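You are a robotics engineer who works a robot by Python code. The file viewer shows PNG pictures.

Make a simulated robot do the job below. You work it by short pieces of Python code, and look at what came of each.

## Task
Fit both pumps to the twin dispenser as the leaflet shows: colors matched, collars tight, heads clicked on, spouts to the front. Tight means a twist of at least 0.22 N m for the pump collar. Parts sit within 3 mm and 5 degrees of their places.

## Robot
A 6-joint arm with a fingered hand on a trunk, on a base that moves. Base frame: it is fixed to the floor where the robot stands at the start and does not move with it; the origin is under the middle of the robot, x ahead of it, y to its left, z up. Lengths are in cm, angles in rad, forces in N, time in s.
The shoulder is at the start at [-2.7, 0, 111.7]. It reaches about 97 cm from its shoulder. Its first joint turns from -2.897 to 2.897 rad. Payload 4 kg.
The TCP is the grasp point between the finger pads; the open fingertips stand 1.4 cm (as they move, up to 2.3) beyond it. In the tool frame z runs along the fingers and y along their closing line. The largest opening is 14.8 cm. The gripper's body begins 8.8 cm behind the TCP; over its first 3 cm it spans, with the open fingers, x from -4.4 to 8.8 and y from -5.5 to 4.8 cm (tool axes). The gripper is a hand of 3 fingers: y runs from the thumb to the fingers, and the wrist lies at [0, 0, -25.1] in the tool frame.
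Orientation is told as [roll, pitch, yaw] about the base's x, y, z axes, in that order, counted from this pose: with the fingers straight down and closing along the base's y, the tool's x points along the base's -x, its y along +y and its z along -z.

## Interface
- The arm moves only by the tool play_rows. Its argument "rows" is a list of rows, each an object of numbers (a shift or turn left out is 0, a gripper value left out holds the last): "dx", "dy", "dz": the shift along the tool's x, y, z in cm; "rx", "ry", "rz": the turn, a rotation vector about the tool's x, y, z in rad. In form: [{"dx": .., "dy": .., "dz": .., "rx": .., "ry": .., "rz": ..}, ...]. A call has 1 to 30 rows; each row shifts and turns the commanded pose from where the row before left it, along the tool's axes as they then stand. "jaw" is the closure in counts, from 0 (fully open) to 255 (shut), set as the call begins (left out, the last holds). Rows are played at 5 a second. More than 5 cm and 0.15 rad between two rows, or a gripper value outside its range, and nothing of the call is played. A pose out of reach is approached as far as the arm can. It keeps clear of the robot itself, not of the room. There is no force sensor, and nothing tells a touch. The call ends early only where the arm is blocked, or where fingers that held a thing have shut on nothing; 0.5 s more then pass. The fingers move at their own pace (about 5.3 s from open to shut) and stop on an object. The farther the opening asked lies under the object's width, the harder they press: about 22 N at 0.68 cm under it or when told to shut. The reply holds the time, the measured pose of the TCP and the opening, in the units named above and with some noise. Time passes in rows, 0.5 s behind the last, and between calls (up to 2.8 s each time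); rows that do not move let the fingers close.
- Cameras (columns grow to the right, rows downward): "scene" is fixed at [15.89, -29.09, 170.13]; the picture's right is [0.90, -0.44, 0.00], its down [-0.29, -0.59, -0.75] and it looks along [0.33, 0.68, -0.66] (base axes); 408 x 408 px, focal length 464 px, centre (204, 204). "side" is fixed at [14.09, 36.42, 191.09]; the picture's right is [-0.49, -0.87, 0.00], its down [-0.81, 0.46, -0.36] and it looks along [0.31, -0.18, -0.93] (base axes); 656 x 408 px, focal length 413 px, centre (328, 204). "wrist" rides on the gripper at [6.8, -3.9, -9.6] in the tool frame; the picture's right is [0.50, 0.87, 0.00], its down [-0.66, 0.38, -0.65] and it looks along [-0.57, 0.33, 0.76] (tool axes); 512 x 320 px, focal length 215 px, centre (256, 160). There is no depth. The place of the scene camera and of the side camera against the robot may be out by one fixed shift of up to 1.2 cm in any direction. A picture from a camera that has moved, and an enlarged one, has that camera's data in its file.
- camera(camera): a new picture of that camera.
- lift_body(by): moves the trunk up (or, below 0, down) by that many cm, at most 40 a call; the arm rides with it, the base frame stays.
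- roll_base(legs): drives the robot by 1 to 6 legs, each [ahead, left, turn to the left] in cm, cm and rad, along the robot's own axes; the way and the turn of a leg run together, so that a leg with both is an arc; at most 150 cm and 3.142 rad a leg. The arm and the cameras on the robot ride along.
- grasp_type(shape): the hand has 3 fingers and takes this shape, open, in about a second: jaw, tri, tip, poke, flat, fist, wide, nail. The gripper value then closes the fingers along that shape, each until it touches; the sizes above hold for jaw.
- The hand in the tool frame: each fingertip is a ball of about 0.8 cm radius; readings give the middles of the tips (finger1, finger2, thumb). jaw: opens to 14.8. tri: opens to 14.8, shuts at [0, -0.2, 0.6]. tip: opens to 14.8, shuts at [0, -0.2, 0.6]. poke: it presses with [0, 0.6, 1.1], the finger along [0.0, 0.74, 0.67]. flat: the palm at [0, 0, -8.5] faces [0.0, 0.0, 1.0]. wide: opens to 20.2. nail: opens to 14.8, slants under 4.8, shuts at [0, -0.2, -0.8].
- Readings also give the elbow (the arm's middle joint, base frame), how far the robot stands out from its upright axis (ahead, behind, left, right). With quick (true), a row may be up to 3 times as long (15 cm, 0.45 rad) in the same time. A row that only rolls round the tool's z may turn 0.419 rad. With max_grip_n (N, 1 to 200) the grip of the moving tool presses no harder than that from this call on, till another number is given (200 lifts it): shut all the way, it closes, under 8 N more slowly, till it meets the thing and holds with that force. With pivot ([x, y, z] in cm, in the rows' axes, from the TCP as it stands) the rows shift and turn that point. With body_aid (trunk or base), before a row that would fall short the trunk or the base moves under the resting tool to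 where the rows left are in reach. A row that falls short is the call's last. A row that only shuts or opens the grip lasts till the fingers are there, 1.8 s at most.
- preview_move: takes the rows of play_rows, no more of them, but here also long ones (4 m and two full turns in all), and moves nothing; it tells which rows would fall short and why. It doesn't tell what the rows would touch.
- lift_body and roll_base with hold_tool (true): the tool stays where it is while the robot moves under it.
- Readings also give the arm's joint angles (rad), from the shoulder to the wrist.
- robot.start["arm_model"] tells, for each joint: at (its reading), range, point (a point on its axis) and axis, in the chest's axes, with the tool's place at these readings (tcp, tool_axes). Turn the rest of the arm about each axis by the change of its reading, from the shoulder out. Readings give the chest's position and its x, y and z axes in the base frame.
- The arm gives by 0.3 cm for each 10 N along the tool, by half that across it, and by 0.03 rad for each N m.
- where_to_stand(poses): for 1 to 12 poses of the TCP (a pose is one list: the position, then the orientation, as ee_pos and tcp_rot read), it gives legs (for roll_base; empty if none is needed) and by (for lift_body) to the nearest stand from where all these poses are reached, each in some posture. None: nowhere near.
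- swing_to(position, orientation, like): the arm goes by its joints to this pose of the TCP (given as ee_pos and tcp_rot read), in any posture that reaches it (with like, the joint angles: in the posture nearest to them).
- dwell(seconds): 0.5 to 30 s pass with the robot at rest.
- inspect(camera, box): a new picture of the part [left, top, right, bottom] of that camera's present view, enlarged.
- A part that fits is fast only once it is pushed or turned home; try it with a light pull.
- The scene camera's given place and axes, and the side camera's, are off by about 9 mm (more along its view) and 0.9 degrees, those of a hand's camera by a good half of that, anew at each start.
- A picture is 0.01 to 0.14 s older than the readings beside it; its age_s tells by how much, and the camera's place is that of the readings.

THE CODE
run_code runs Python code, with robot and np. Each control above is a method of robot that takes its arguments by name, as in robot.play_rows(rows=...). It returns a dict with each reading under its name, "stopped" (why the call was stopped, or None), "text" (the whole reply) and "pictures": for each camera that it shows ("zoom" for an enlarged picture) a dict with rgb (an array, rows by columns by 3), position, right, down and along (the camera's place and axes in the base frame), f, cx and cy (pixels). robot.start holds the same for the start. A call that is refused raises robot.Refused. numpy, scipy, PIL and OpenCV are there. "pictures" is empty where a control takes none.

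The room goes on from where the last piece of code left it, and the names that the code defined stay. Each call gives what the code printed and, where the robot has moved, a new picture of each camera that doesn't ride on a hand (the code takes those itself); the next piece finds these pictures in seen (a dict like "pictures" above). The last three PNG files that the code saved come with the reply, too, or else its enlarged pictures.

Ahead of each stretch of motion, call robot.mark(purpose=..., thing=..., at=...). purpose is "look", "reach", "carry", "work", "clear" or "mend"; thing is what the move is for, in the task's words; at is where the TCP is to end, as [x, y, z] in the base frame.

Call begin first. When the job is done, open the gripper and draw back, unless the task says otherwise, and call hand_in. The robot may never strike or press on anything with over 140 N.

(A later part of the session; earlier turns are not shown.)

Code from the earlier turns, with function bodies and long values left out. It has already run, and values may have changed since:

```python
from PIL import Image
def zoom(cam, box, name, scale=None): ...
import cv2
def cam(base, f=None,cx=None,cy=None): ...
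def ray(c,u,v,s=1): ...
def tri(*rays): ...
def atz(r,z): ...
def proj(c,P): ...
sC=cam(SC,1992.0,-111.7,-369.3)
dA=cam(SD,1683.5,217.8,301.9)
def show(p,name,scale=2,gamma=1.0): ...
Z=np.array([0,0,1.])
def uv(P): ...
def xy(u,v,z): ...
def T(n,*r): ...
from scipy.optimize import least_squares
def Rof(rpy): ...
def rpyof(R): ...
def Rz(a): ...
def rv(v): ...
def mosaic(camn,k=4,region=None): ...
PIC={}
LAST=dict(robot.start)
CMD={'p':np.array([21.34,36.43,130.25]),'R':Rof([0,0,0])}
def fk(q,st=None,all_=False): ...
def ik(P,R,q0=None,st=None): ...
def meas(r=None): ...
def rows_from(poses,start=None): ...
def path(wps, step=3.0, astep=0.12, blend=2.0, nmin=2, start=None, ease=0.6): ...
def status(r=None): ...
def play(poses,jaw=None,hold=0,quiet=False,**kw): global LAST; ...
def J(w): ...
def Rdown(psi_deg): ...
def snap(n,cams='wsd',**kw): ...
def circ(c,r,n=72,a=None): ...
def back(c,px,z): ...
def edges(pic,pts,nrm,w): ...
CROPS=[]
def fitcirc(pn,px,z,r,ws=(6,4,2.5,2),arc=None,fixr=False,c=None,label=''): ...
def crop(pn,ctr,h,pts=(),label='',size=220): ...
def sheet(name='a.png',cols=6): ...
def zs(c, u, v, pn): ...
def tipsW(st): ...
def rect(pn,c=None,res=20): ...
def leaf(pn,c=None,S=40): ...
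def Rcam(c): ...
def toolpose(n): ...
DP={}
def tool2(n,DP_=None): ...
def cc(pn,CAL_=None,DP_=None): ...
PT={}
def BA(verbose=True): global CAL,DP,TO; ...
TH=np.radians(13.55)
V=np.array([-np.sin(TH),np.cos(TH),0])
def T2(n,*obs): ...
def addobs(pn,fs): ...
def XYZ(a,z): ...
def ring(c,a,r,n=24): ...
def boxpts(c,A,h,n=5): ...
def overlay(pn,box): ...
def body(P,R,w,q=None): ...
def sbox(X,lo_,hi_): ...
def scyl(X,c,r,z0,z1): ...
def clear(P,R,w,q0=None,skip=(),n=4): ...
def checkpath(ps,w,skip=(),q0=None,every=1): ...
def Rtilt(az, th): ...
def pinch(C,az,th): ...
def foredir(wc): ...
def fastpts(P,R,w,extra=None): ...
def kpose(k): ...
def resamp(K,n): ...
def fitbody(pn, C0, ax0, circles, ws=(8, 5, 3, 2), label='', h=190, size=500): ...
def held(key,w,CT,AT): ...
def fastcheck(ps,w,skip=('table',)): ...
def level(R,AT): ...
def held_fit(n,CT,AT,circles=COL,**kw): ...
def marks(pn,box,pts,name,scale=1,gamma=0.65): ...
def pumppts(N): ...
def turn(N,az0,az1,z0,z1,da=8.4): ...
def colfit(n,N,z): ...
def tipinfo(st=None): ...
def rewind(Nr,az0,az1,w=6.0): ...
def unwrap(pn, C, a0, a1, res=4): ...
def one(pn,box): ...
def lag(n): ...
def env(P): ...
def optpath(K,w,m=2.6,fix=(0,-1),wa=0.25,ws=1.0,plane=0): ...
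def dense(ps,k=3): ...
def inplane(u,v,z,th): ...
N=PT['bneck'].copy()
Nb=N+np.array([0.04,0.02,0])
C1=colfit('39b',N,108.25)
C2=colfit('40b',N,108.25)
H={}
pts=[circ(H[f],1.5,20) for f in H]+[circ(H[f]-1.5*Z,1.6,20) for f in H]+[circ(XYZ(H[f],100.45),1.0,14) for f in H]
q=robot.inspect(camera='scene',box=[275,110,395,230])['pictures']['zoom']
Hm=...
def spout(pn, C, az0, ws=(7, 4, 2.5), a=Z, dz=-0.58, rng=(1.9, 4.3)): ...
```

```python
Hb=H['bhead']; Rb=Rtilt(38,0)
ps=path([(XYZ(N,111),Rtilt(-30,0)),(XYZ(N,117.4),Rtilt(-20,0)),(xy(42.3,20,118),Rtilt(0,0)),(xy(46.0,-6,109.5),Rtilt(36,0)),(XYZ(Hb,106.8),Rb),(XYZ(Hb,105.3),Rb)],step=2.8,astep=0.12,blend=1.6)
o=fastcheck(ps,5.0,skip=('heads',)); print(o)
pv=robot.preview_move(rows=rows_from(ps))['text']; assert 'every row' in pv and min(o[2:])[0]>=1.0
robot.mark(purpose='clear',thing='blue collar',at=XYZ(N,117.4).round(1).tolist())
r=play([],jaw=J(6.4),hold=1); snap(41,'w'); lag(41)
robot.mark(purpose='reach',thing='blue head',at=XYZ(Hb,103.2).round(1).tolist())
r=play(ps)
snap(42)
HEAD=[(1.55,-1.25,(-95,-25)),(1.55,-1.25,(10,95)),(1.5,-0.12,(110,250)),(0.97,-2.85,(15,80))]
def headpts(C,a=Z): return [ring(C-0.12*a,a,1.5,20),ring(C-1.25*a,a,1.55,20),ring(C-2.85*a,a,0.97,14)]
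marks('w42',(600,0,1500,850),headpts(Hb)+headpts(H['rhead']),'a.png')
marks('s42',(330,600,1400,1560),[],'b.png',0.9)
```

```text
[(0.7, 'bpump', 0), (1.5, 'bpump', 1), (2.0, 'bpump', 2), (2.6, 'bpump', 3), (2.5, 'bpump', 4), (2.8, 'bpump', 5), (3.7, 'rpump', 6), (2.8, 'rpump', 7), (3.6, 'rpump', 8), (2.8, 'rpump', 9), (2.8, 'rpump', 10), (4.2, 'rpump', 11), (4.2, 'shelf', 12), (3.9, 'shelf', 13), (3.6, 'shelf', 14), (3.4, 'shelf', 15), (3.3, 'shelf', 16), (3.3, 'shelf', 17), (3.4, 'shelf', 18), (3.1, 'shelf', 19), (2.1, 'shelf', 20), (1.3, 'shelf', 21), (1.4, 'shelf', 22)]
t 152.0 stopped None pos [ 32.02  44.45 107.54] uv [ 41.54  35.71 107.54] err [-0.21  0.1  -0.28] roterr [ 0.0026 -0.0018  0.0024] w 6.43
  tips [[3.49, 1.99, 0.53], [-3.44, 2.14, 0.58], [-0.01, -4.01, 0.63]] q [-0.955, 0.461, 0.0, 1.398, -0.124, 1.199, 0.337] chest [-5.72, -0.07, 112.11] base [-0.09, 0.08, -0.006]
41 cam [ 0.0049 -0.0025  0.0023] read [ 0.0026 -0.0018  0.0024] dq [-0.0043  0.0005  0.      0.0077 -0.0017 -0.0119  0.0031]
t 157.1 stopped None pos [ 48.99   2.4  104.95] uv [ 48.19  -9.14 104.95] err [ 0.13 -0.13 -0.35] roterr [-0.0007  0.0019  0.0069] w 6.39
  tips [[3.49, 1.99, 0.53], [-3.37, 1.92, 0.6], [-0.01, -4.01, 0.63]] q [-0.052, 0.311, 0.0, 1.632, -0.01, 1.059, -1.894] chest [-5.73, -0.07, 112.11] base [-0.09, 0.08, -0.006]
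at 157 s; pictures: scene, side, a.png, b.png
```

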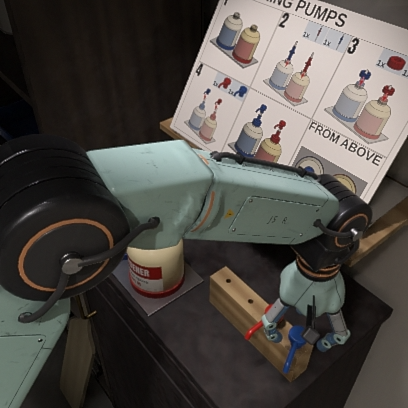

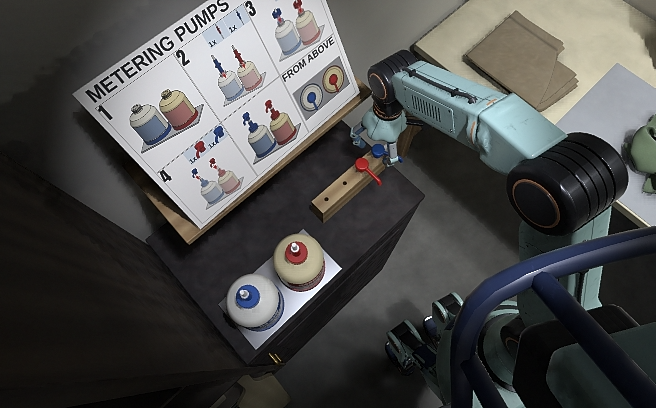

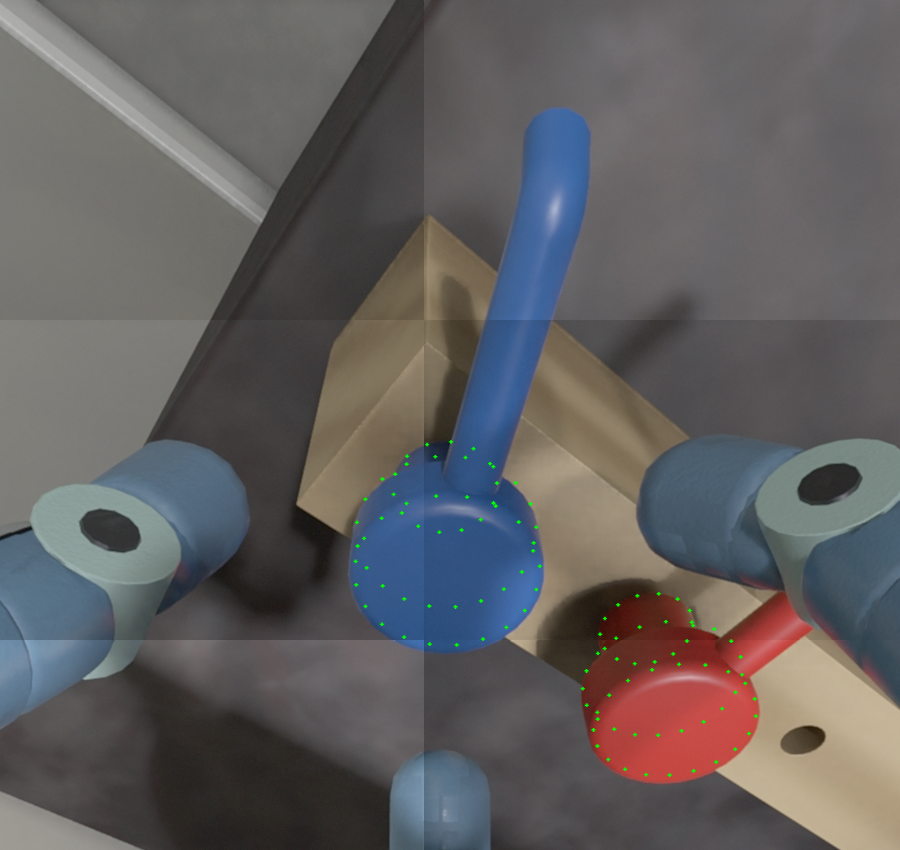

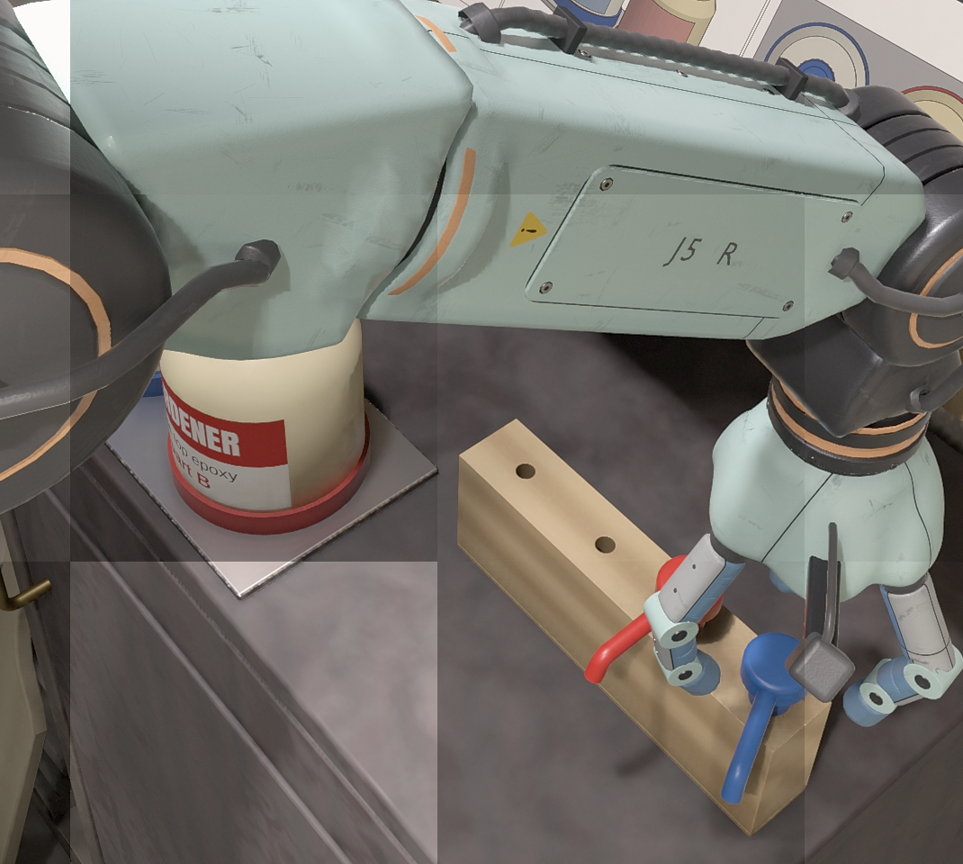

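```python
HEAD=[(1.55,-1.22,(-90,-35)),(1.55,-1.22,(35,90)),(1.52,-0.1,(115,245))]
p_,R_=tool2('42'); print(p_,p_-CMD['p'])
P=XYZ(Hb,103.22)-0.7*(p_-CMD['p'])
r=play(path([(P,Rb)],step=1.0),jaw=J(4.3))
print('tcp',LAST['ee_pos'],Hb)
assert abs(LAST['ee_pos'][2]-103.22)<0.25
r=play([],jaw=255,hold=1,max_grip_n=22); tipinfo()
snap(43,'ws')
marks('w43',(600,0,1500,850),headpts(Hb),'a.png')
marks('s43',(1000,1150,1400,1550),[],'b.png',2)
```

```text
[ 48.98424191   2.48033409 104.95180487] [ 0.12424191 -0.04966591 -0.34819513]
t 158.4 stopped None pos [ 48.88   2.62 103.28] uv [ 48.13  -8.91 103.28] err [ 0.11  0.06 -0.18] roterr [-0.0007  0.0019  0.0069] w 4.17
  tips [[2.26, 1.22, 0.51], [-2.39, 1.35, 0.55], [0.0, -2.88, 0.58]] q [-0.056, 0.33, 0.0, 1.658, -0.012, 1.014, -1.888] chest [-5.71, -0.07, 112.11] base [-0.09, 0.08, -0.006]
tcp [48.88, 2.62, 103.28] [ 48.86   2.53 103.31]
t 159.9 stopped None pos [ 48.88   2.6  103.28] uv [ 48.13  -8.92 103.28] err [ 0.11  0.04 -0.18] roterr [-0.0007  0.0019  0.0069] w 2.79
  tips [[1.79, 1.06, 0.52], [-1.67, 0.98, 0.59], [-0.01, -2.01, 0.47]] q [-0.056, 0.33, 0.0, 1.658, -0.012, 1.014, -1.888] chest [-5.71, -0.07, 112.11] base [-0.09, 0.08, -0.006]
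  r [2.08 1.94 2.01] side [ 0.02 -0.01 -0.01] z [0.52 0.59 0.47]
at 160 s; pictures: scene, side, a.png, b.png
```

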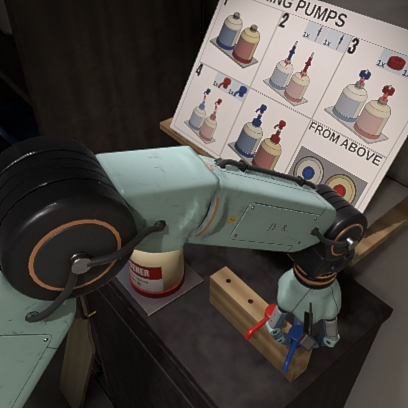

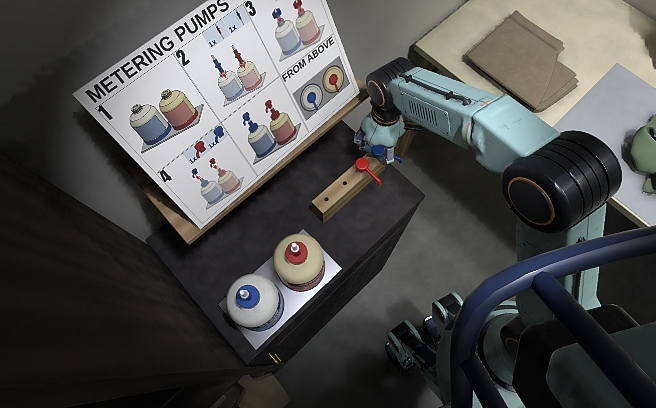

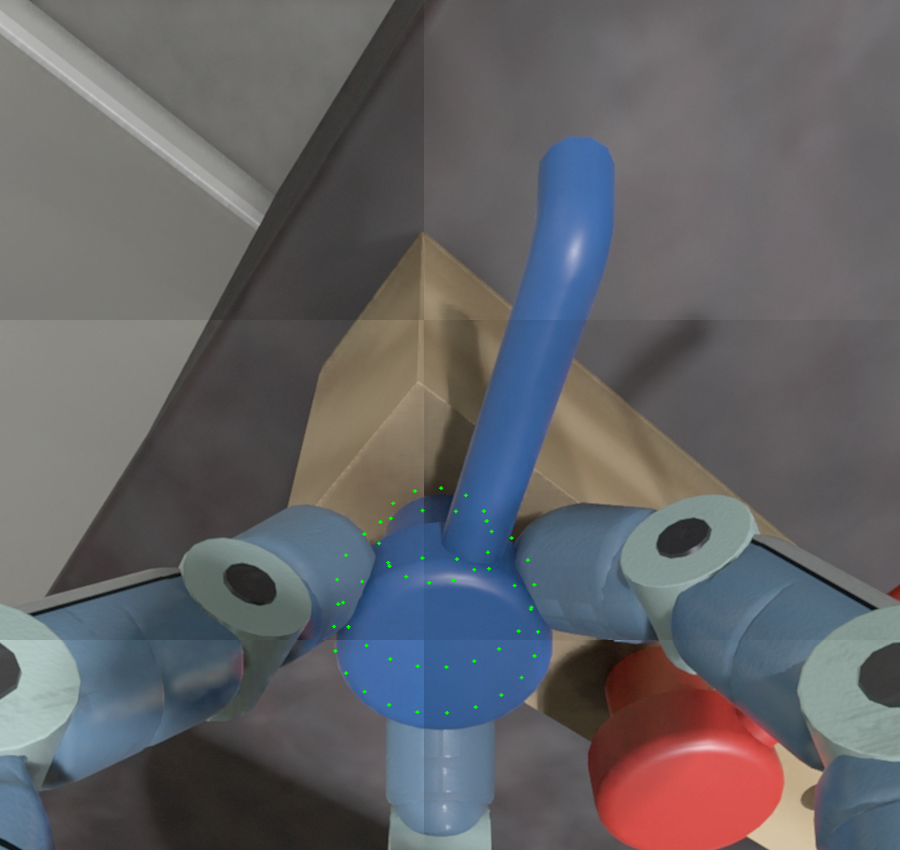

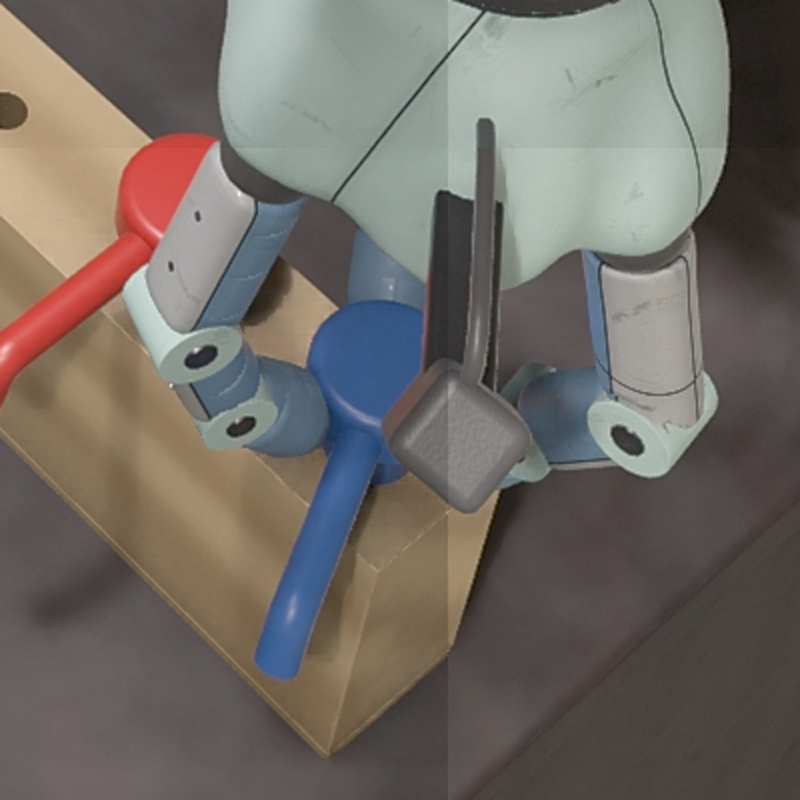

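```python
one('d43p',[220,235,330,310])
c=cc('d43p'); 
for nm in ['bneck','rneck']:
    o=fitcirc('d43p',proj(c,XYZ(PT[nm],113.5)),113.5,0.48,c=c,ws=(3,2,2),arc=(90,270),fixr=True); print(nm,back(c,o[0],113.5),PT[nm],o[3])
CROPS.clear()
P0=CMD['p'].copy(); NB=PT['bneck'].copy()
robot.mark(purpose='carry',thing='blue head',at=XYZ(NB,114.9).round(1).tolist())
ps=path([(XYZ(P0,106.9),Rb),(xy(46.0,-6,110.3),Rtilt(37,0)),(xy(42.5,18,119.6),Rtilt(22,0)),(XYZ(NB-2*V,119.2),Rtilt(14,0)),(XYZ(NB,117.35),Rtilt(14,0))],step=2.6,astep=0.12,blend=1.4)
o=fastcheck(dense(ps),2.8,skip=('heads',)); print(sorted(o)[:3]); assert min(o)[0]>=1.0
r=play(ps)
snap(44,'ws')
p_,R_=tool2('44'); print(p_)
pts=headpts(p_+0.15*Z)+pumppts(NB)[1:]+[circ(XYZ(NB,108.28),2.14,24)]
marks('w44',(600,0,1500,850),pts,'a.png')
one('s44b',[70,125,150,205]); marks('s44b',(0,0,408,408),[],'b.png',2)
```

```text
bneck [[ 32.09509015  44.29471196 113.5       ]] [ 32.18860353  44.32834413 107.46959572] 0.3652018009929398
rneck [[ 35.25236215  31.67548683 113.5       ]] [ 35.2118464   31.67767534 107.46758995] 0.3416167553640973
[(1.4, 'shelf', 4), (1.4, 'shelf', 5), (1.5, 'shelf', 3)]
t 164.7 stopped None pos [ 32.05  44.6  116.92] uv [ 41.61  35.85 116.92] err [-0.14  0.27 -0.43] roterr [-0.0029  0.0021  0.0038] w 2.79
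  tips [[1.79, 1.06, 0.52], [-1.67, 0.98, 0.59], [-0.01, -2.01, 0.47]] q [-0.977, 0.433, 0.0, 1.171, -0.117, 1.461, -0.546] chest [-5.72, -0.07, 112.11] base [-0.09, 0.08, -0.006]
[ 32.05857715  44.62104078 116.95122288]
at 165 s; pictures: scene, side, a.png, b.png
```

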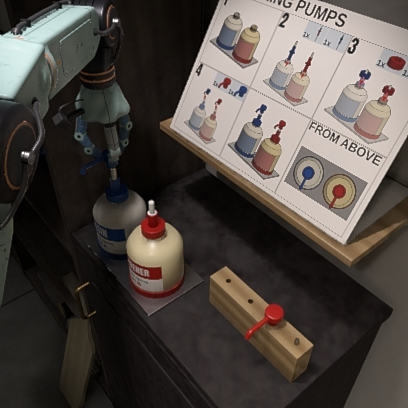

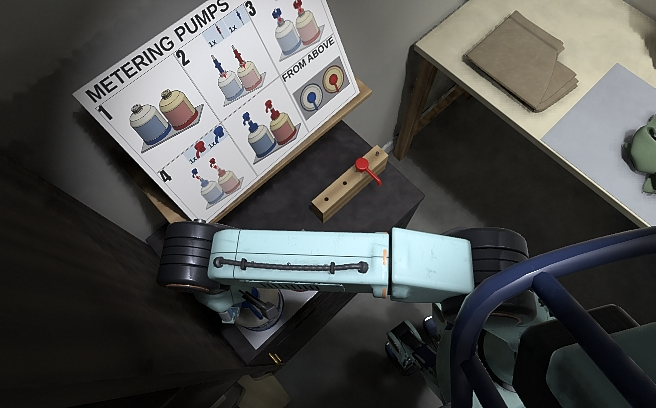

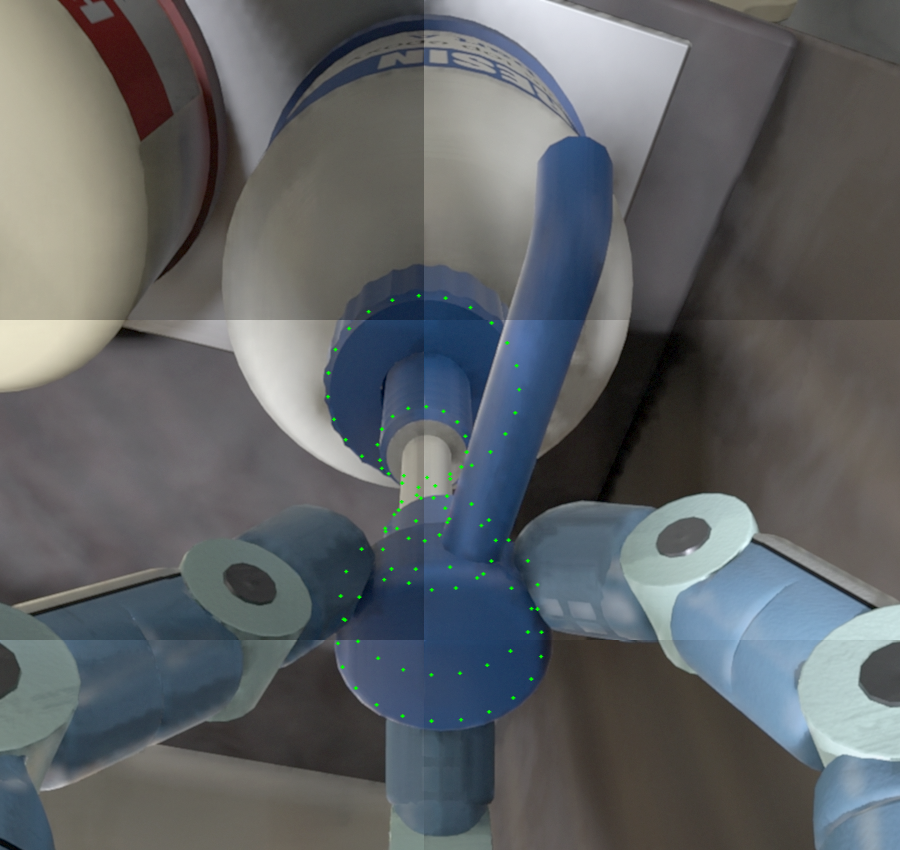

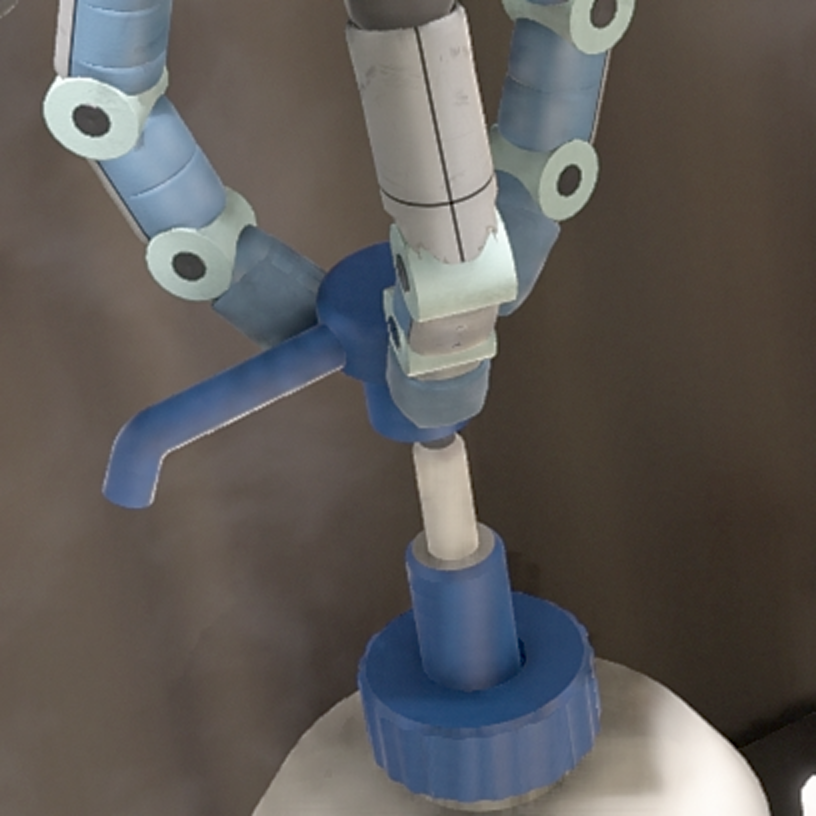

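```python
SHP=np.array([1.55,1.25,0.2,0.97,2.85])
def fithead(views,C0,a0=Z,free=False,fixa=False,ws=(0.12,0.07,0.04,0.03),size=330):
    # views: {picture: [(part, arc)]}; part: top (rounded rim), cap (its lower edge), sock (socket mouth)
    x=np.r_[C0,0,0,SHP]
    def pts(pn,x):
        c=cs[pn]; a=rv([x[3],x[4],0])@a0; R_,h,rho,rs,Ht=x[5:]; d=c['position']-x[:3]; e=d-a*(d@a); e/=np.linalg.norm(e); f=np.cross(a,e); Q=[];Nn=[]
        for part,arc in views[pn]:
            r_,o,off={'top':(R_-rho,-rho,rho),'cap':(R_,-h,0),'sock':(rs,-Ht,0)}[part]
            t=np.radians(np.linspace(arc[0],arc[1],max(4,int((arc[1]-arc[0])/5)))); rad=np.outer(np.cos(t),e)+np.outer(np.sin(t),f); X=x[:3]+a*o+r_*rad
            n=np.cross(np.cross(a,rad),X-c['position']); n/=np.linalg.norm(n,axis=1)[:,None]; n*=np.sign((n*rad).sum(1))[:,None]
            q=proj(c,X+off*n); m=proj(c,X+(off+0.01)*n)-q; Q.append(q); Nn.append(m/np.linalg.norm(m,axis=1)[:,None])
        return np.vstack(Q),np.vstack(Nn)
    cs={pn:cc(pn) for pn in views}; sc={pn:cs[pn]['f']/np.linalg.norm(C0-cs[pn]['position']) for pn in views}
    for w in ws:
        D={}
        for pn in views:
            q,n=pts(pn,x); E,g=edges(PIC[pn],q,n,max(2,w*sc[pn])); D[pn]=(E,n,np.clip(g/np.median(g),0,1))
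        s=least_squares(lambda y:np.concatenate([D[pn][2]*((pts(pn,y)[0]-D[pn][0])*D[pn][1]).sum(1)/sc[pn]*50 for pn in views]+[(y[5:]-SHP)*(3 if free else 1e3),y[3:5]*(1e4 if fixa else 30)]),x,loss='soft_l1',f_scale=0.6); x=s.x
    for pn in views: q=pts(pn,x)[0]; crop(pn,proj(cs[pn],x[:3]-1.2*Z),3*sc[pn],q[::2],size=size)
    return x[:3].round(3),(rv([x[3],x[4],0])@a0).round(4),x[5:].round(3),round(float(np.median(np.abs(s.fun))),2)
o=fithead({'s40h':[('top',(100,260)),('cap',(-15,85)),('sock',(-45,45))],'d40h':[('top',(100,260)),('cap',(-85,20))]},H['rhead'],free=True,fixa=True); print(o)
SHP=o[2]; H['rhead']=o[0]
print(fithead({'w42':[('top',(100,260)),('cap',(-85,20)),('sock',(-70,70))]},H['rhead'],fixa=True))
WV=[('top',(95,150)),('top',(210,265)),('top',(155,205)),('cap',(-32,-5)),('sock',(-50,5))]
print(fithead({'w44':WV},p_+0.2*Z))
o=fithead({'w44':WV,'s44b':[('top',(190,262)),('cap',(-42,-15)),('sock',(-85,-8))]},p_+0.2*Z); print(o)
sheet('a.png',3)
print(spout('w44',o[0],180,a=o[1]),spout('s44b',o[0],180,a=o[1])); CROPS.clear()
T2('stem top',('s44b',436/2,437/2),('d43p',*proj(cc('d43p'),[32.095,44.295,113.68])))
T2('body top',('s44b',454/2,546/2),('w44',1025,454))
```

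```text
(array([ 47.562,   7.87 , 103.495]), array([-0.,  0.,  1.]), array([1.587, 1.28 , 0.348, 1.003, 3.034]), 0.17)
(array([ 47.636,   7.947, 103.438]), array([0., 0., 1.]), array([1.587, 1.28 , 0.348, 1.003, 3.034]), 0.16)
(array([ 32.006,  44.635, 117.328]), array([-0.0106, -0.002 ,  0.9999]), array([1.587, 1.28 , 0.348, 1.003, 3.034]), 0.11)
(array([ 31.986,  44.644, 117.346]), array([0.0052, 0.0278, 0.9996]), array([1.587, 1.28 , 0.348, 1.003, 3.034]), 0.53)
(np.float64(181.4), array([-0.02,  0.43]), 0.25) (np.float64(186.3), array([0.13, 0.45]), 0.24)
stem top [ 32.08  44.28 113.84] uv [ 41.56  35.53 113.84] [0.02, 0.02]
body top [ 32.14  44.37 111.1 ] uv [ 41.64  35.6  111.1 ] [0.01, 0.01]
at 165 s; pictures: a.png
```

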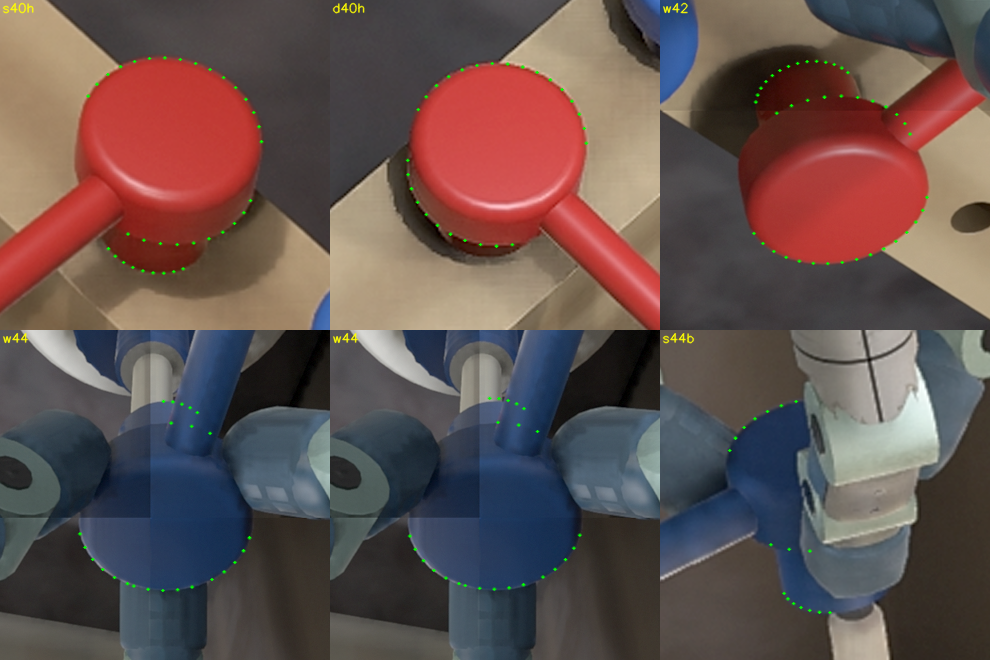

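```python
WV=[('top',(95,265)),('cap',(0,32)),('sock',(-10,55))]
print(fithead({'w44':WV},p_+0.35*Z))
o=fithead({'w44':WV,'s44b':[('top',(190,262)),('cap',(-42,-22)),('sock',(-85,-8))]},p_+0.35*Z); print(o)
sheet('a.png',3)
print('mouth',o[0]-o[1]*3.03,'tool',R_.T@(o[0]-p_))
print(spout('w44',o[0],180,a=o[1],dz=-0.7),spout('s44b',o[0],180,a=o[1],dz=-0.7)); CROPS.clear()
for dz in (-0.6,-0.7,-0.8): print(dz,spout('s40h',H['rhead'],180,dz=dz),spout('d40h',H['rhead'],180,dz=dz))
CROPS.clear()
```

```text
(array([ 32.043,  44.648, 117.301]), array([-0.0015, -0.0047,  1.    ]), array([1.587, 1.28 , 0.348, 1.003, 3.034]), 0.14)
(array([ 32.037,  44.636, 117.312]), array([ 0.018 , -0.0111,  0.9998]), array([1.587, 1.28 , 0.348, 1.003, 3.034]), 0.62)
mouth [ 31.98246   44.669633 114.282606] tool [ 0.02268384  0.01306818 -0.36078269]
(np.float64(181.4), array([-0.04,  0.44]), 0.28) (np.float64(185.8), array([-0.04,  0.45]), 0.19)
-0.6 (np.float64(180.6), array([0.04, 0.43]), 0.21) (np.float64(178.6), array([-0.01,  0.43]), 0.07)
-0.7 (np.float64(180.5), array([0.01, 0.43]), 0.19) (np.float64(178.7), array([0.02, 0.43]), 0.05)
-0.8 (np.float64(180.5), array([-0.03,  0.43]), 0.21) (np.float64(178.7), array([0.06, 0.44]), 0.13)
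at 165 s; pictures: a.png
```

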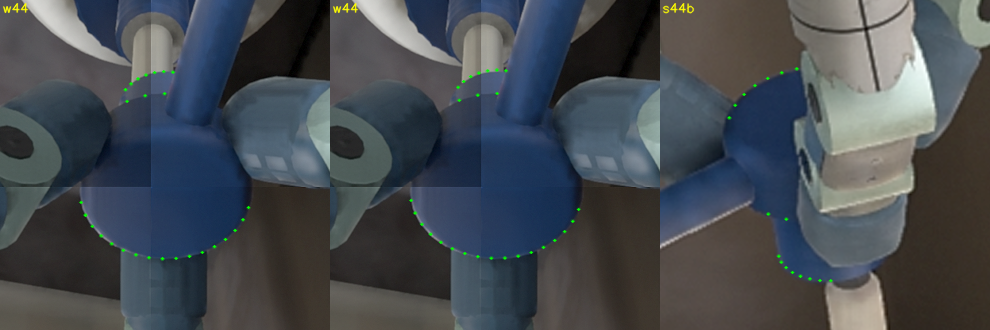

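```python
Rh=Rtilt(13.1,0)
P=CMD['p']+np.array([0.10,-0.32,-0.35])
r=play([(P,Rh)])
snap(45,'w'); one('s45b',[70,125,150,205]); p_,R_=tool2('45'); print(p_)
o=fithead({'w45':WV,'s45b':[('top',(190,262)),('cap',(-42,-22)),('sock',(-85,-8))]},p_+0.35*Z,fixa=True); print(o); CROPS.clear()
SB=np.array([32.11,44.33,113.68])
marks('w45',(850,350,1230,760),pumppts(SB)[1:],'a.png',2); marks('s45b',(100,100,340,340),pumppts(SB)[1:],'b.png',3)
```

```text
t 165.4 stopped None pos [ 32.13  44.2  116.72] uv [ 41.59  35.44 116.72] err [-0.16  0.19 -0.28] roterr [ 0.0049 -0.0013  0.0035] w 2.79
  tips [[1.79, 1.06, 0.52], [-1.67, 1.09, 0.51], [-0.01, -2.01, 0.47]] q [-0.97, 0.421, 0.0, 1.201, -0.115, 1.438, -0.536] chest [-5.7, -0.06, 112.11] base [-0.09, 0.08, -0.006]
[ 32.16566951  44.17722934 116.79870004]
(array([ 32.173,  44.234, 117.092]), array([ 0., -0.,  1.]), array([1.588, 1.28 , 0.348, 1.003, 3.034]), 0.87)
at 165 s; pictures: scene, side, a.png, b.png
```

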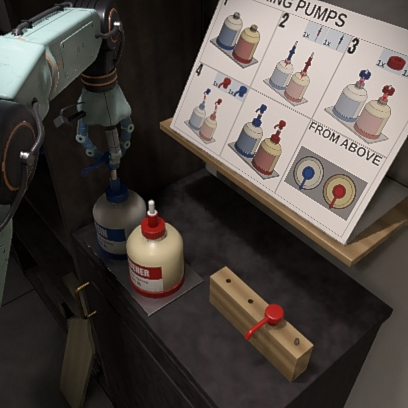

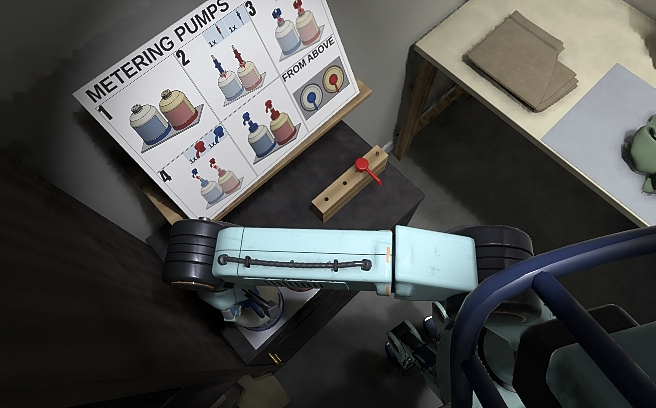

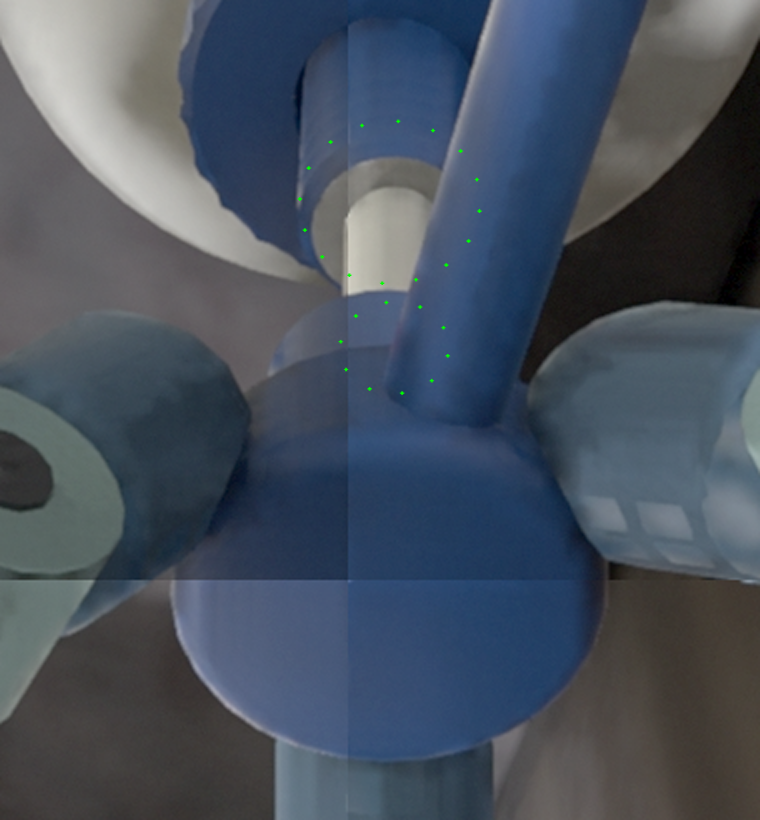

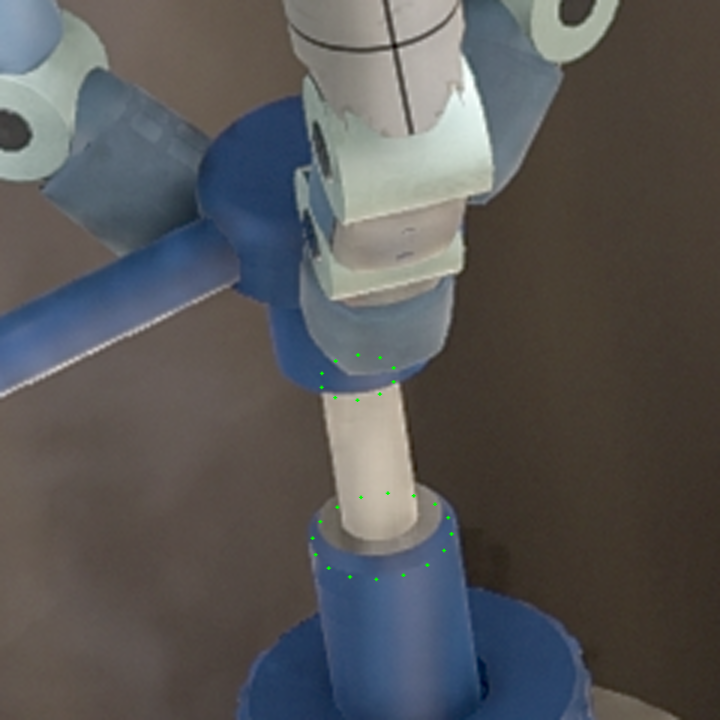

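```python
robot.mark(purpose='work',thing='blue head',at=XYZ(SB,114.9).round(1).tolist())
def line(P,n): P0=CMD['p'].copy(); return [(P0+(P-P0)*(i+1)/n,CMD['R']) for i in range(n)]
SV=[('top',(190,262)),('cap',(-42,-22)),('sock',(-85,-8))]
def headlook(n,S,box=[70,125,150,205],sv=SV):
    snap(n,'w'); one('s%db'%n,box); p_,R_=tool2(str(n))
    o=fithead({'w%d'%n:WV},p_+0.35*Z); CROPS.pop()
    o2=fithead({'w%d'%n:WV,'s%db'%n:sv},o[0],fixa=True); CROPS.pop(); CROPS.pop()
    print('tcp',p_.round(2),'cmd',CMD['p'].round(2),'head',o[0],o[1],o2[0],'spout',spout('w%d'%n,o[0],180,a=o[1],dz=-0.7)[0]); CROPS.pop()
    crop('w%d'%n,np.array([1040,540]),230,proj(cc('w%d'%n),circ(XYZ(S,110.85),0.9,12)),size=460)
    c=cc('s%db'%n); crop('s%db'%n,proj(c,XYZ(S,112.2)),100,proj(c,circ(XYZ(S,110.85),0.9,12)),size=460)
r=play(line(CMD['p']+np.array([-0.02,0.04,-1.6]),5)); tipinfo()
headlook(46,SB); sheet()
```

```text
t 166.6 stopped None pos [ 32.13  44.03 116.1 ] uv [ 41.55  35.28 116.1 ] err [-0.14 -0.02  0.7 ] roterr [ 0.0118 -0.0047  0.0045] w 2.96
  tips [[1.84, 1.1, 0.39], [-1.55, 1.08, 0.4], [-0.07, -2.0, 0.49]] q [-0.965, 0.415, 0.0, 1.225, -0.113, 1.408, -0.539] chest [-5.95, -0.09, 112.1] base [-0.1, 0.08, -0.006]
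  r [2.14 1.88 2.  ] side [ 0.03 -0.16 -0.07] z [0.39 0.4  0.49]
tcp [ 32.15  44.02 116.16] cmd [ 32.27  44.05 115.4 ] head [ 32.041  43.881 116.698] [-0.031  -0.0873  0.9957] [ 32.023  43.942 116.764] spout 181.2
at 167 s; pictures: scene, side, a.png
```

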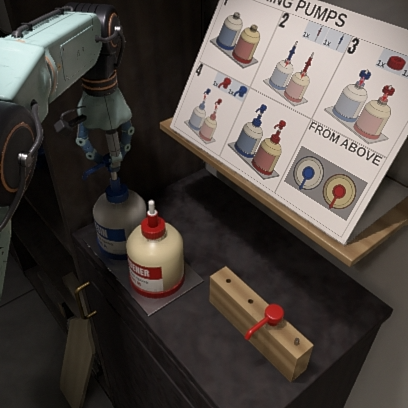

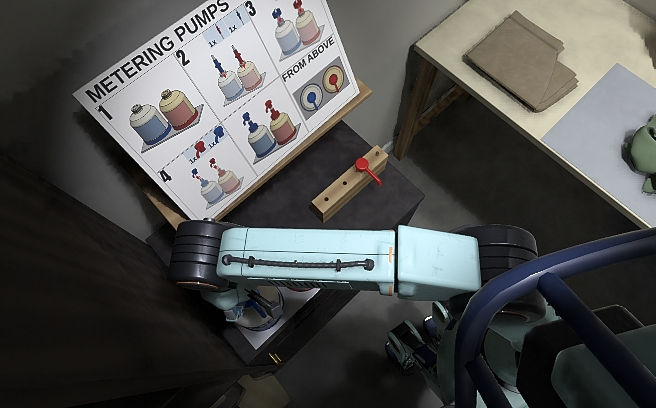

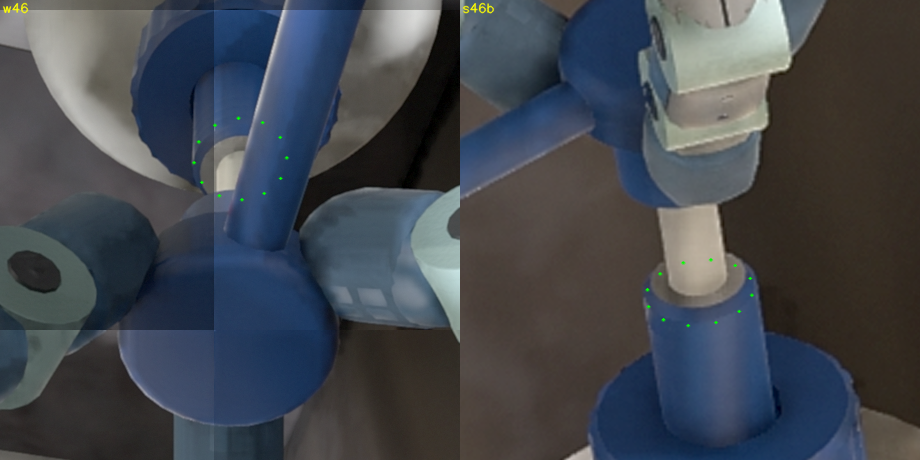

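```python
robot.mark(purpose='mend',thing='blue head',at=XYZ(SB,116.6).round(1).tolist())
r=play(line(CMD['p']+np.array([-0.01,0.12,1.35]),2)); tipinfo()
headlook(47,SB); sheet()
```

```text
t 167.5 stopped None pos [ 32.24  44.13 116.38] uv [ 41.68  35.35 116.38] err [-0.02 -0.04 -0.37] roterr [0.0021 0.0009 0.0035] w 2.96
  tips [[1.84, 1.1, 0.39], [-1.69, 1.07, 0.41], [-0.07, -2.0, 0.49]] q [-0.97, 0.421, 0.0, 1.208, -0.117, 1.431, -0.536] chest [-5.63, -0.11, 112.02] base [-0.09, 0.08, -0.006]
  r [2.14 2.   2.  ] side [ 0.03 -0.08 -0.07] z [0.39 0.41 0.49]
tcp [ 32.21  44.14 116.41] cmd [ 32.26  44.17 116.75] head [ 32.126  44.02  116.841] [-0.0225 -0.0536  0.9983] [ 32.058  44.031 116.924] spout 180.9
at 167 s; pictures: scene, side, a.png
```

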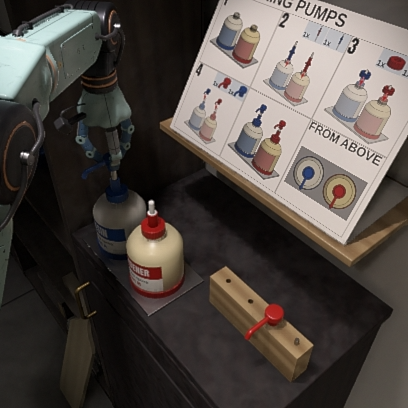

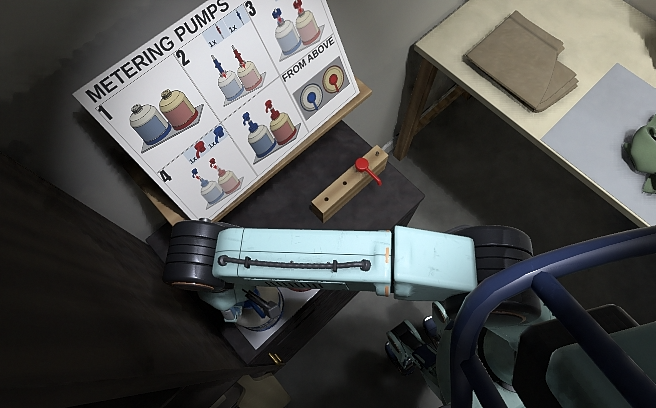

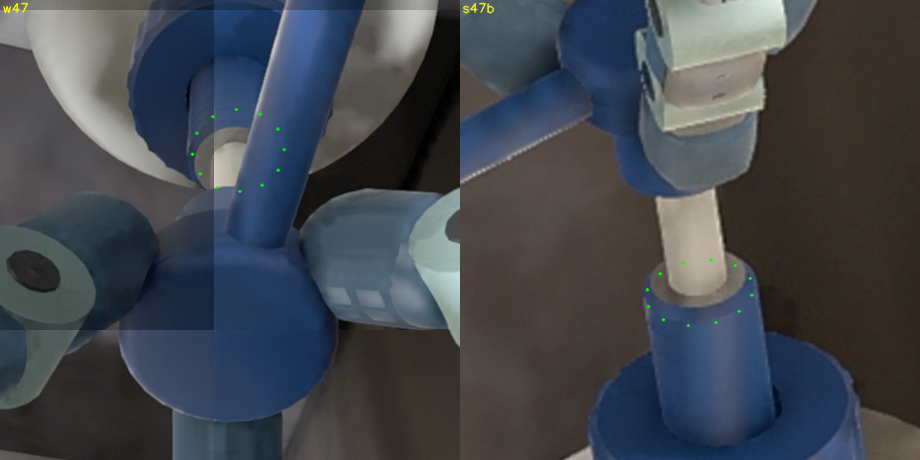

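```python
one('w47z',[217,98,303,152]); one('w47y',[195,105,325,190]); one('s47z',[79,135,147,203]); one('d47z',[190,265,300,333])
p_,R_=tool2('47')
o=fithead({'w47z':[('cap',(0,36)),('sock',(-10,62))],'w47y':WV},np.array([32.126,44.02,116.84]),a0=np.array([-0.0225,-0.0536,0.9983])); print(o,'mouth',o[0]-3.03*o[1]); CROPS.clear()
o2=fithead({'w47z':[('cap',(0,36)),('sock',(-10,62))],'w47y':WV,'s47z':[('top',(190,262)),('cap',(-42,-22)),('sock',(-85,20))]},o[0],a0=o[1]); print(o2,'mouth',o2[0]-3.03*o2[1]); CROPS.clear()
SB=np.array([32.13,44.32,113.68])
def hp(o): return [ring(o[0]-1.28*o[1],o[1],1.587,30),ring(o[0]-3.03*o[1],o[1],1.0,24)]
def sp(S): return [circ(XYZ(S,111.1),0.76,20),circ(XYZ(S,111.1),0.48,14),circ(XYZ(S,112.4),0.48,14)]
marks('w47z',(100,0,420,320),hp(o)+sp(SB),'a.png',2.5); marks('s47z',(100,80,320,320),hp(o)+sp(SB),'b.png',3.5); marks('d47z',(100,0,550,408),hp(o)+sp(SB),'c.png',1.6,0.5)
```

```text
(array([ 32.126,  44.016, 116.843]), array([-0.0214, -0.0558,  0.9982]), array([1.587, 1.28 , 0.348, 1.003, 3.034]), 0.08) mouth [ 32.190842  44.185074 113.818454]
(array([ 32.123,  44.002, 116.867]), array([ 0.0038, -0.0639,  0.9979]), array([1.587, 1.28 , 0.348, 1.003, 3.034]), 0.38) mouth [ 32.111486  44.195617 113.843363]
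at 167 s; pictures: a.png, b.png, c.png
```

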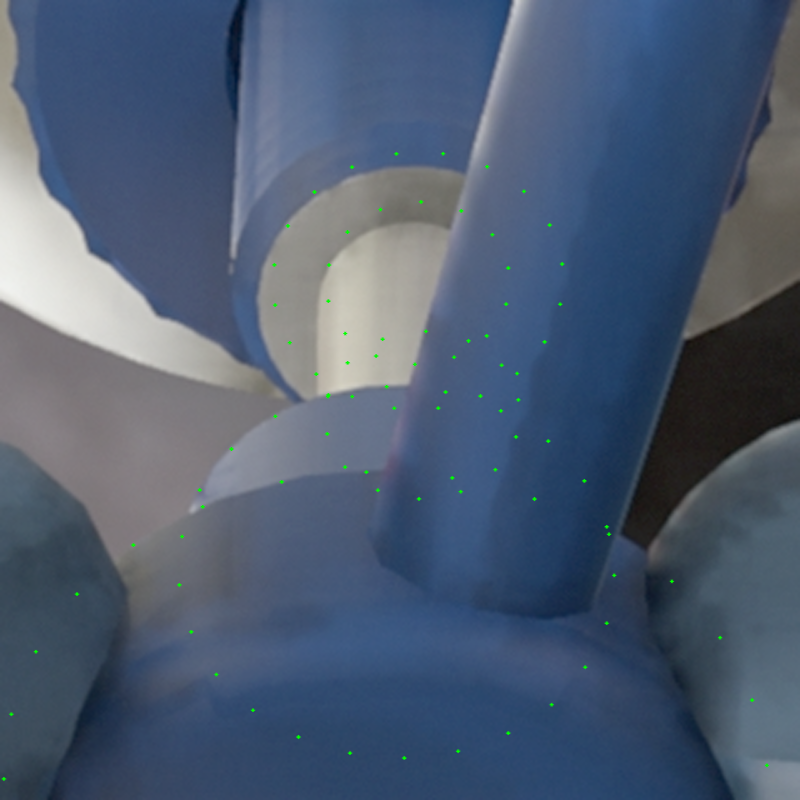

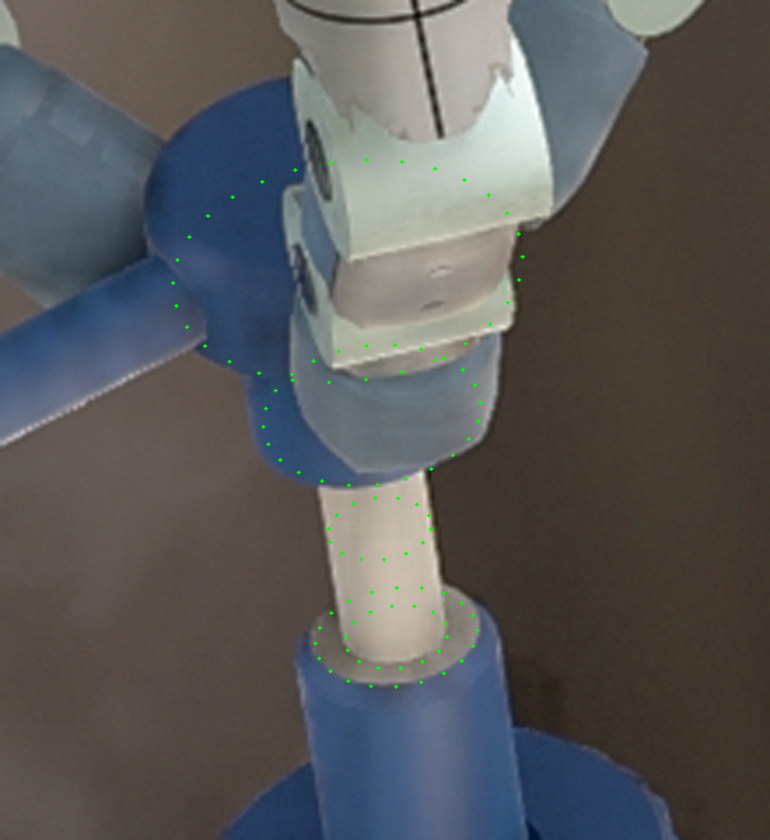

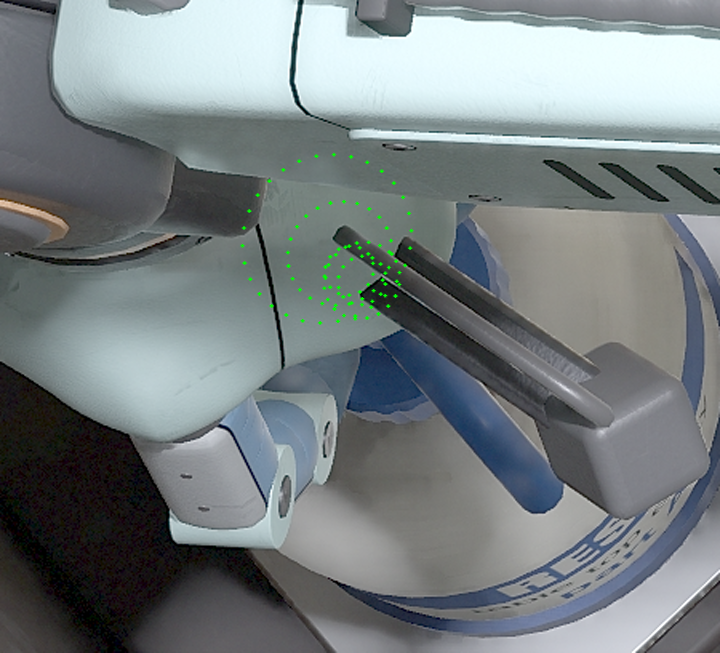

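```python
def rel(n,S,a0=Z,sbox_=[79,135,147,203],dz=0.42):
    n=str(n); one('w'+n,[195,90,325,190]); one('w'+n+'z',[217,98,303,152]); one('s'+n+'z',sbox_); DP.pop(n,None); DP.pop(n+'z',None)
    c=cc('w'+n+'z'); o=fitcirc('w'+n+'z',proj(c,XYZ(S,111.1)),111.1,0.77,arc=(-10,105),fixr=True,c=c,ws=(8,5,3,2)); CROPS.pop()
    d=XYZ(S,111.1)-back(c,o[0],111.1)[0]; DP[n]=DP[n+'z']=np.r_[d,0,0,0]; p_,R_=tool2(n)
    h=fithead({'w'+n+'z':[('cap',(0,36)),('sock',(-10,62))],'w'+n:WV},p_+dz*Z,a0=a0); CROPS.pop(); CROPS.pop()
    m=h[0]-3.03*h[1]; print(n,'camfix',d.round(2),round(o[3],2),'tcp',p_.round(2),'cmd',CMD['p'].round(2),'top',h[0],'axis',h[1],h[3],'mouth-stem',(m-S).round(2))
    for pn,hh in [('w'+n+'z',150),('s'+n+'z',110)]: crop(pn,proj(cc(pn),XYZ(S,112.6)),hh,proj(cc(pn),np.vstack(hp(h)+sp(S)[:1])),size=520)
    return h[0],h[1],m
top,a,m=rel(47,SB,np.array([-0.0214,-0.0558,0.9982])); CROPS.clear()
def correct(a,m,S,dz,k=1.0):
    dR=rv(np.cross(a,Z)*k); p_=meas()[0]
    return CMD['p']+(dR@(p_-m)-(p_-m))+XYZ(S-m,dz), dR@CMD['R']
r=play([correct(a,m,SB,0.03)])
top,a,m=rel(48,SB); sheet()
```

```text
47 camfix [-0.12  0.01  0.  ] 0.26 tcp [ 32.09  44.15 116.41] cmd [ 32.26  44.17 116.75] top [ 32.008  44.026 116.847] axis [-0.0216 -0.056   0.9982] 0.11 mouth-stem [-0.06 -0.12  0.14]
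t 168.2 stopped None pos [ 32.15  44.44 116.36] uv [ 41.67  35.67 116.36] err [-0.22  0.   -0.42] roterr [ 0.0018 -0.0064  0.005 ] w 2.98
  tips [[1.84, 1.1, 0.39], [-1.69, 1.07, 0.41], [-0.07, -2.0, 0.49]] q [-0.981, 0.476, 0.0, 1.122, -0.133, 1.52, -0.527] chest [-5.65, -0.14, 112.03] base [-0.09, 0.08, -0.006]
48 camfix [0.01 0.03 0.  ] 0.36 tcp [ 32.1   44.46 116.41] cmd [ 32.37  44.44 116.78] top [ 32.026  44.363 116.858] axis [-0.0067  0.0011  1.    ] 0.12 mouth-stem [-0.08  0.04  0.15]
at 168 s; pictures: scene, side, a.png
```

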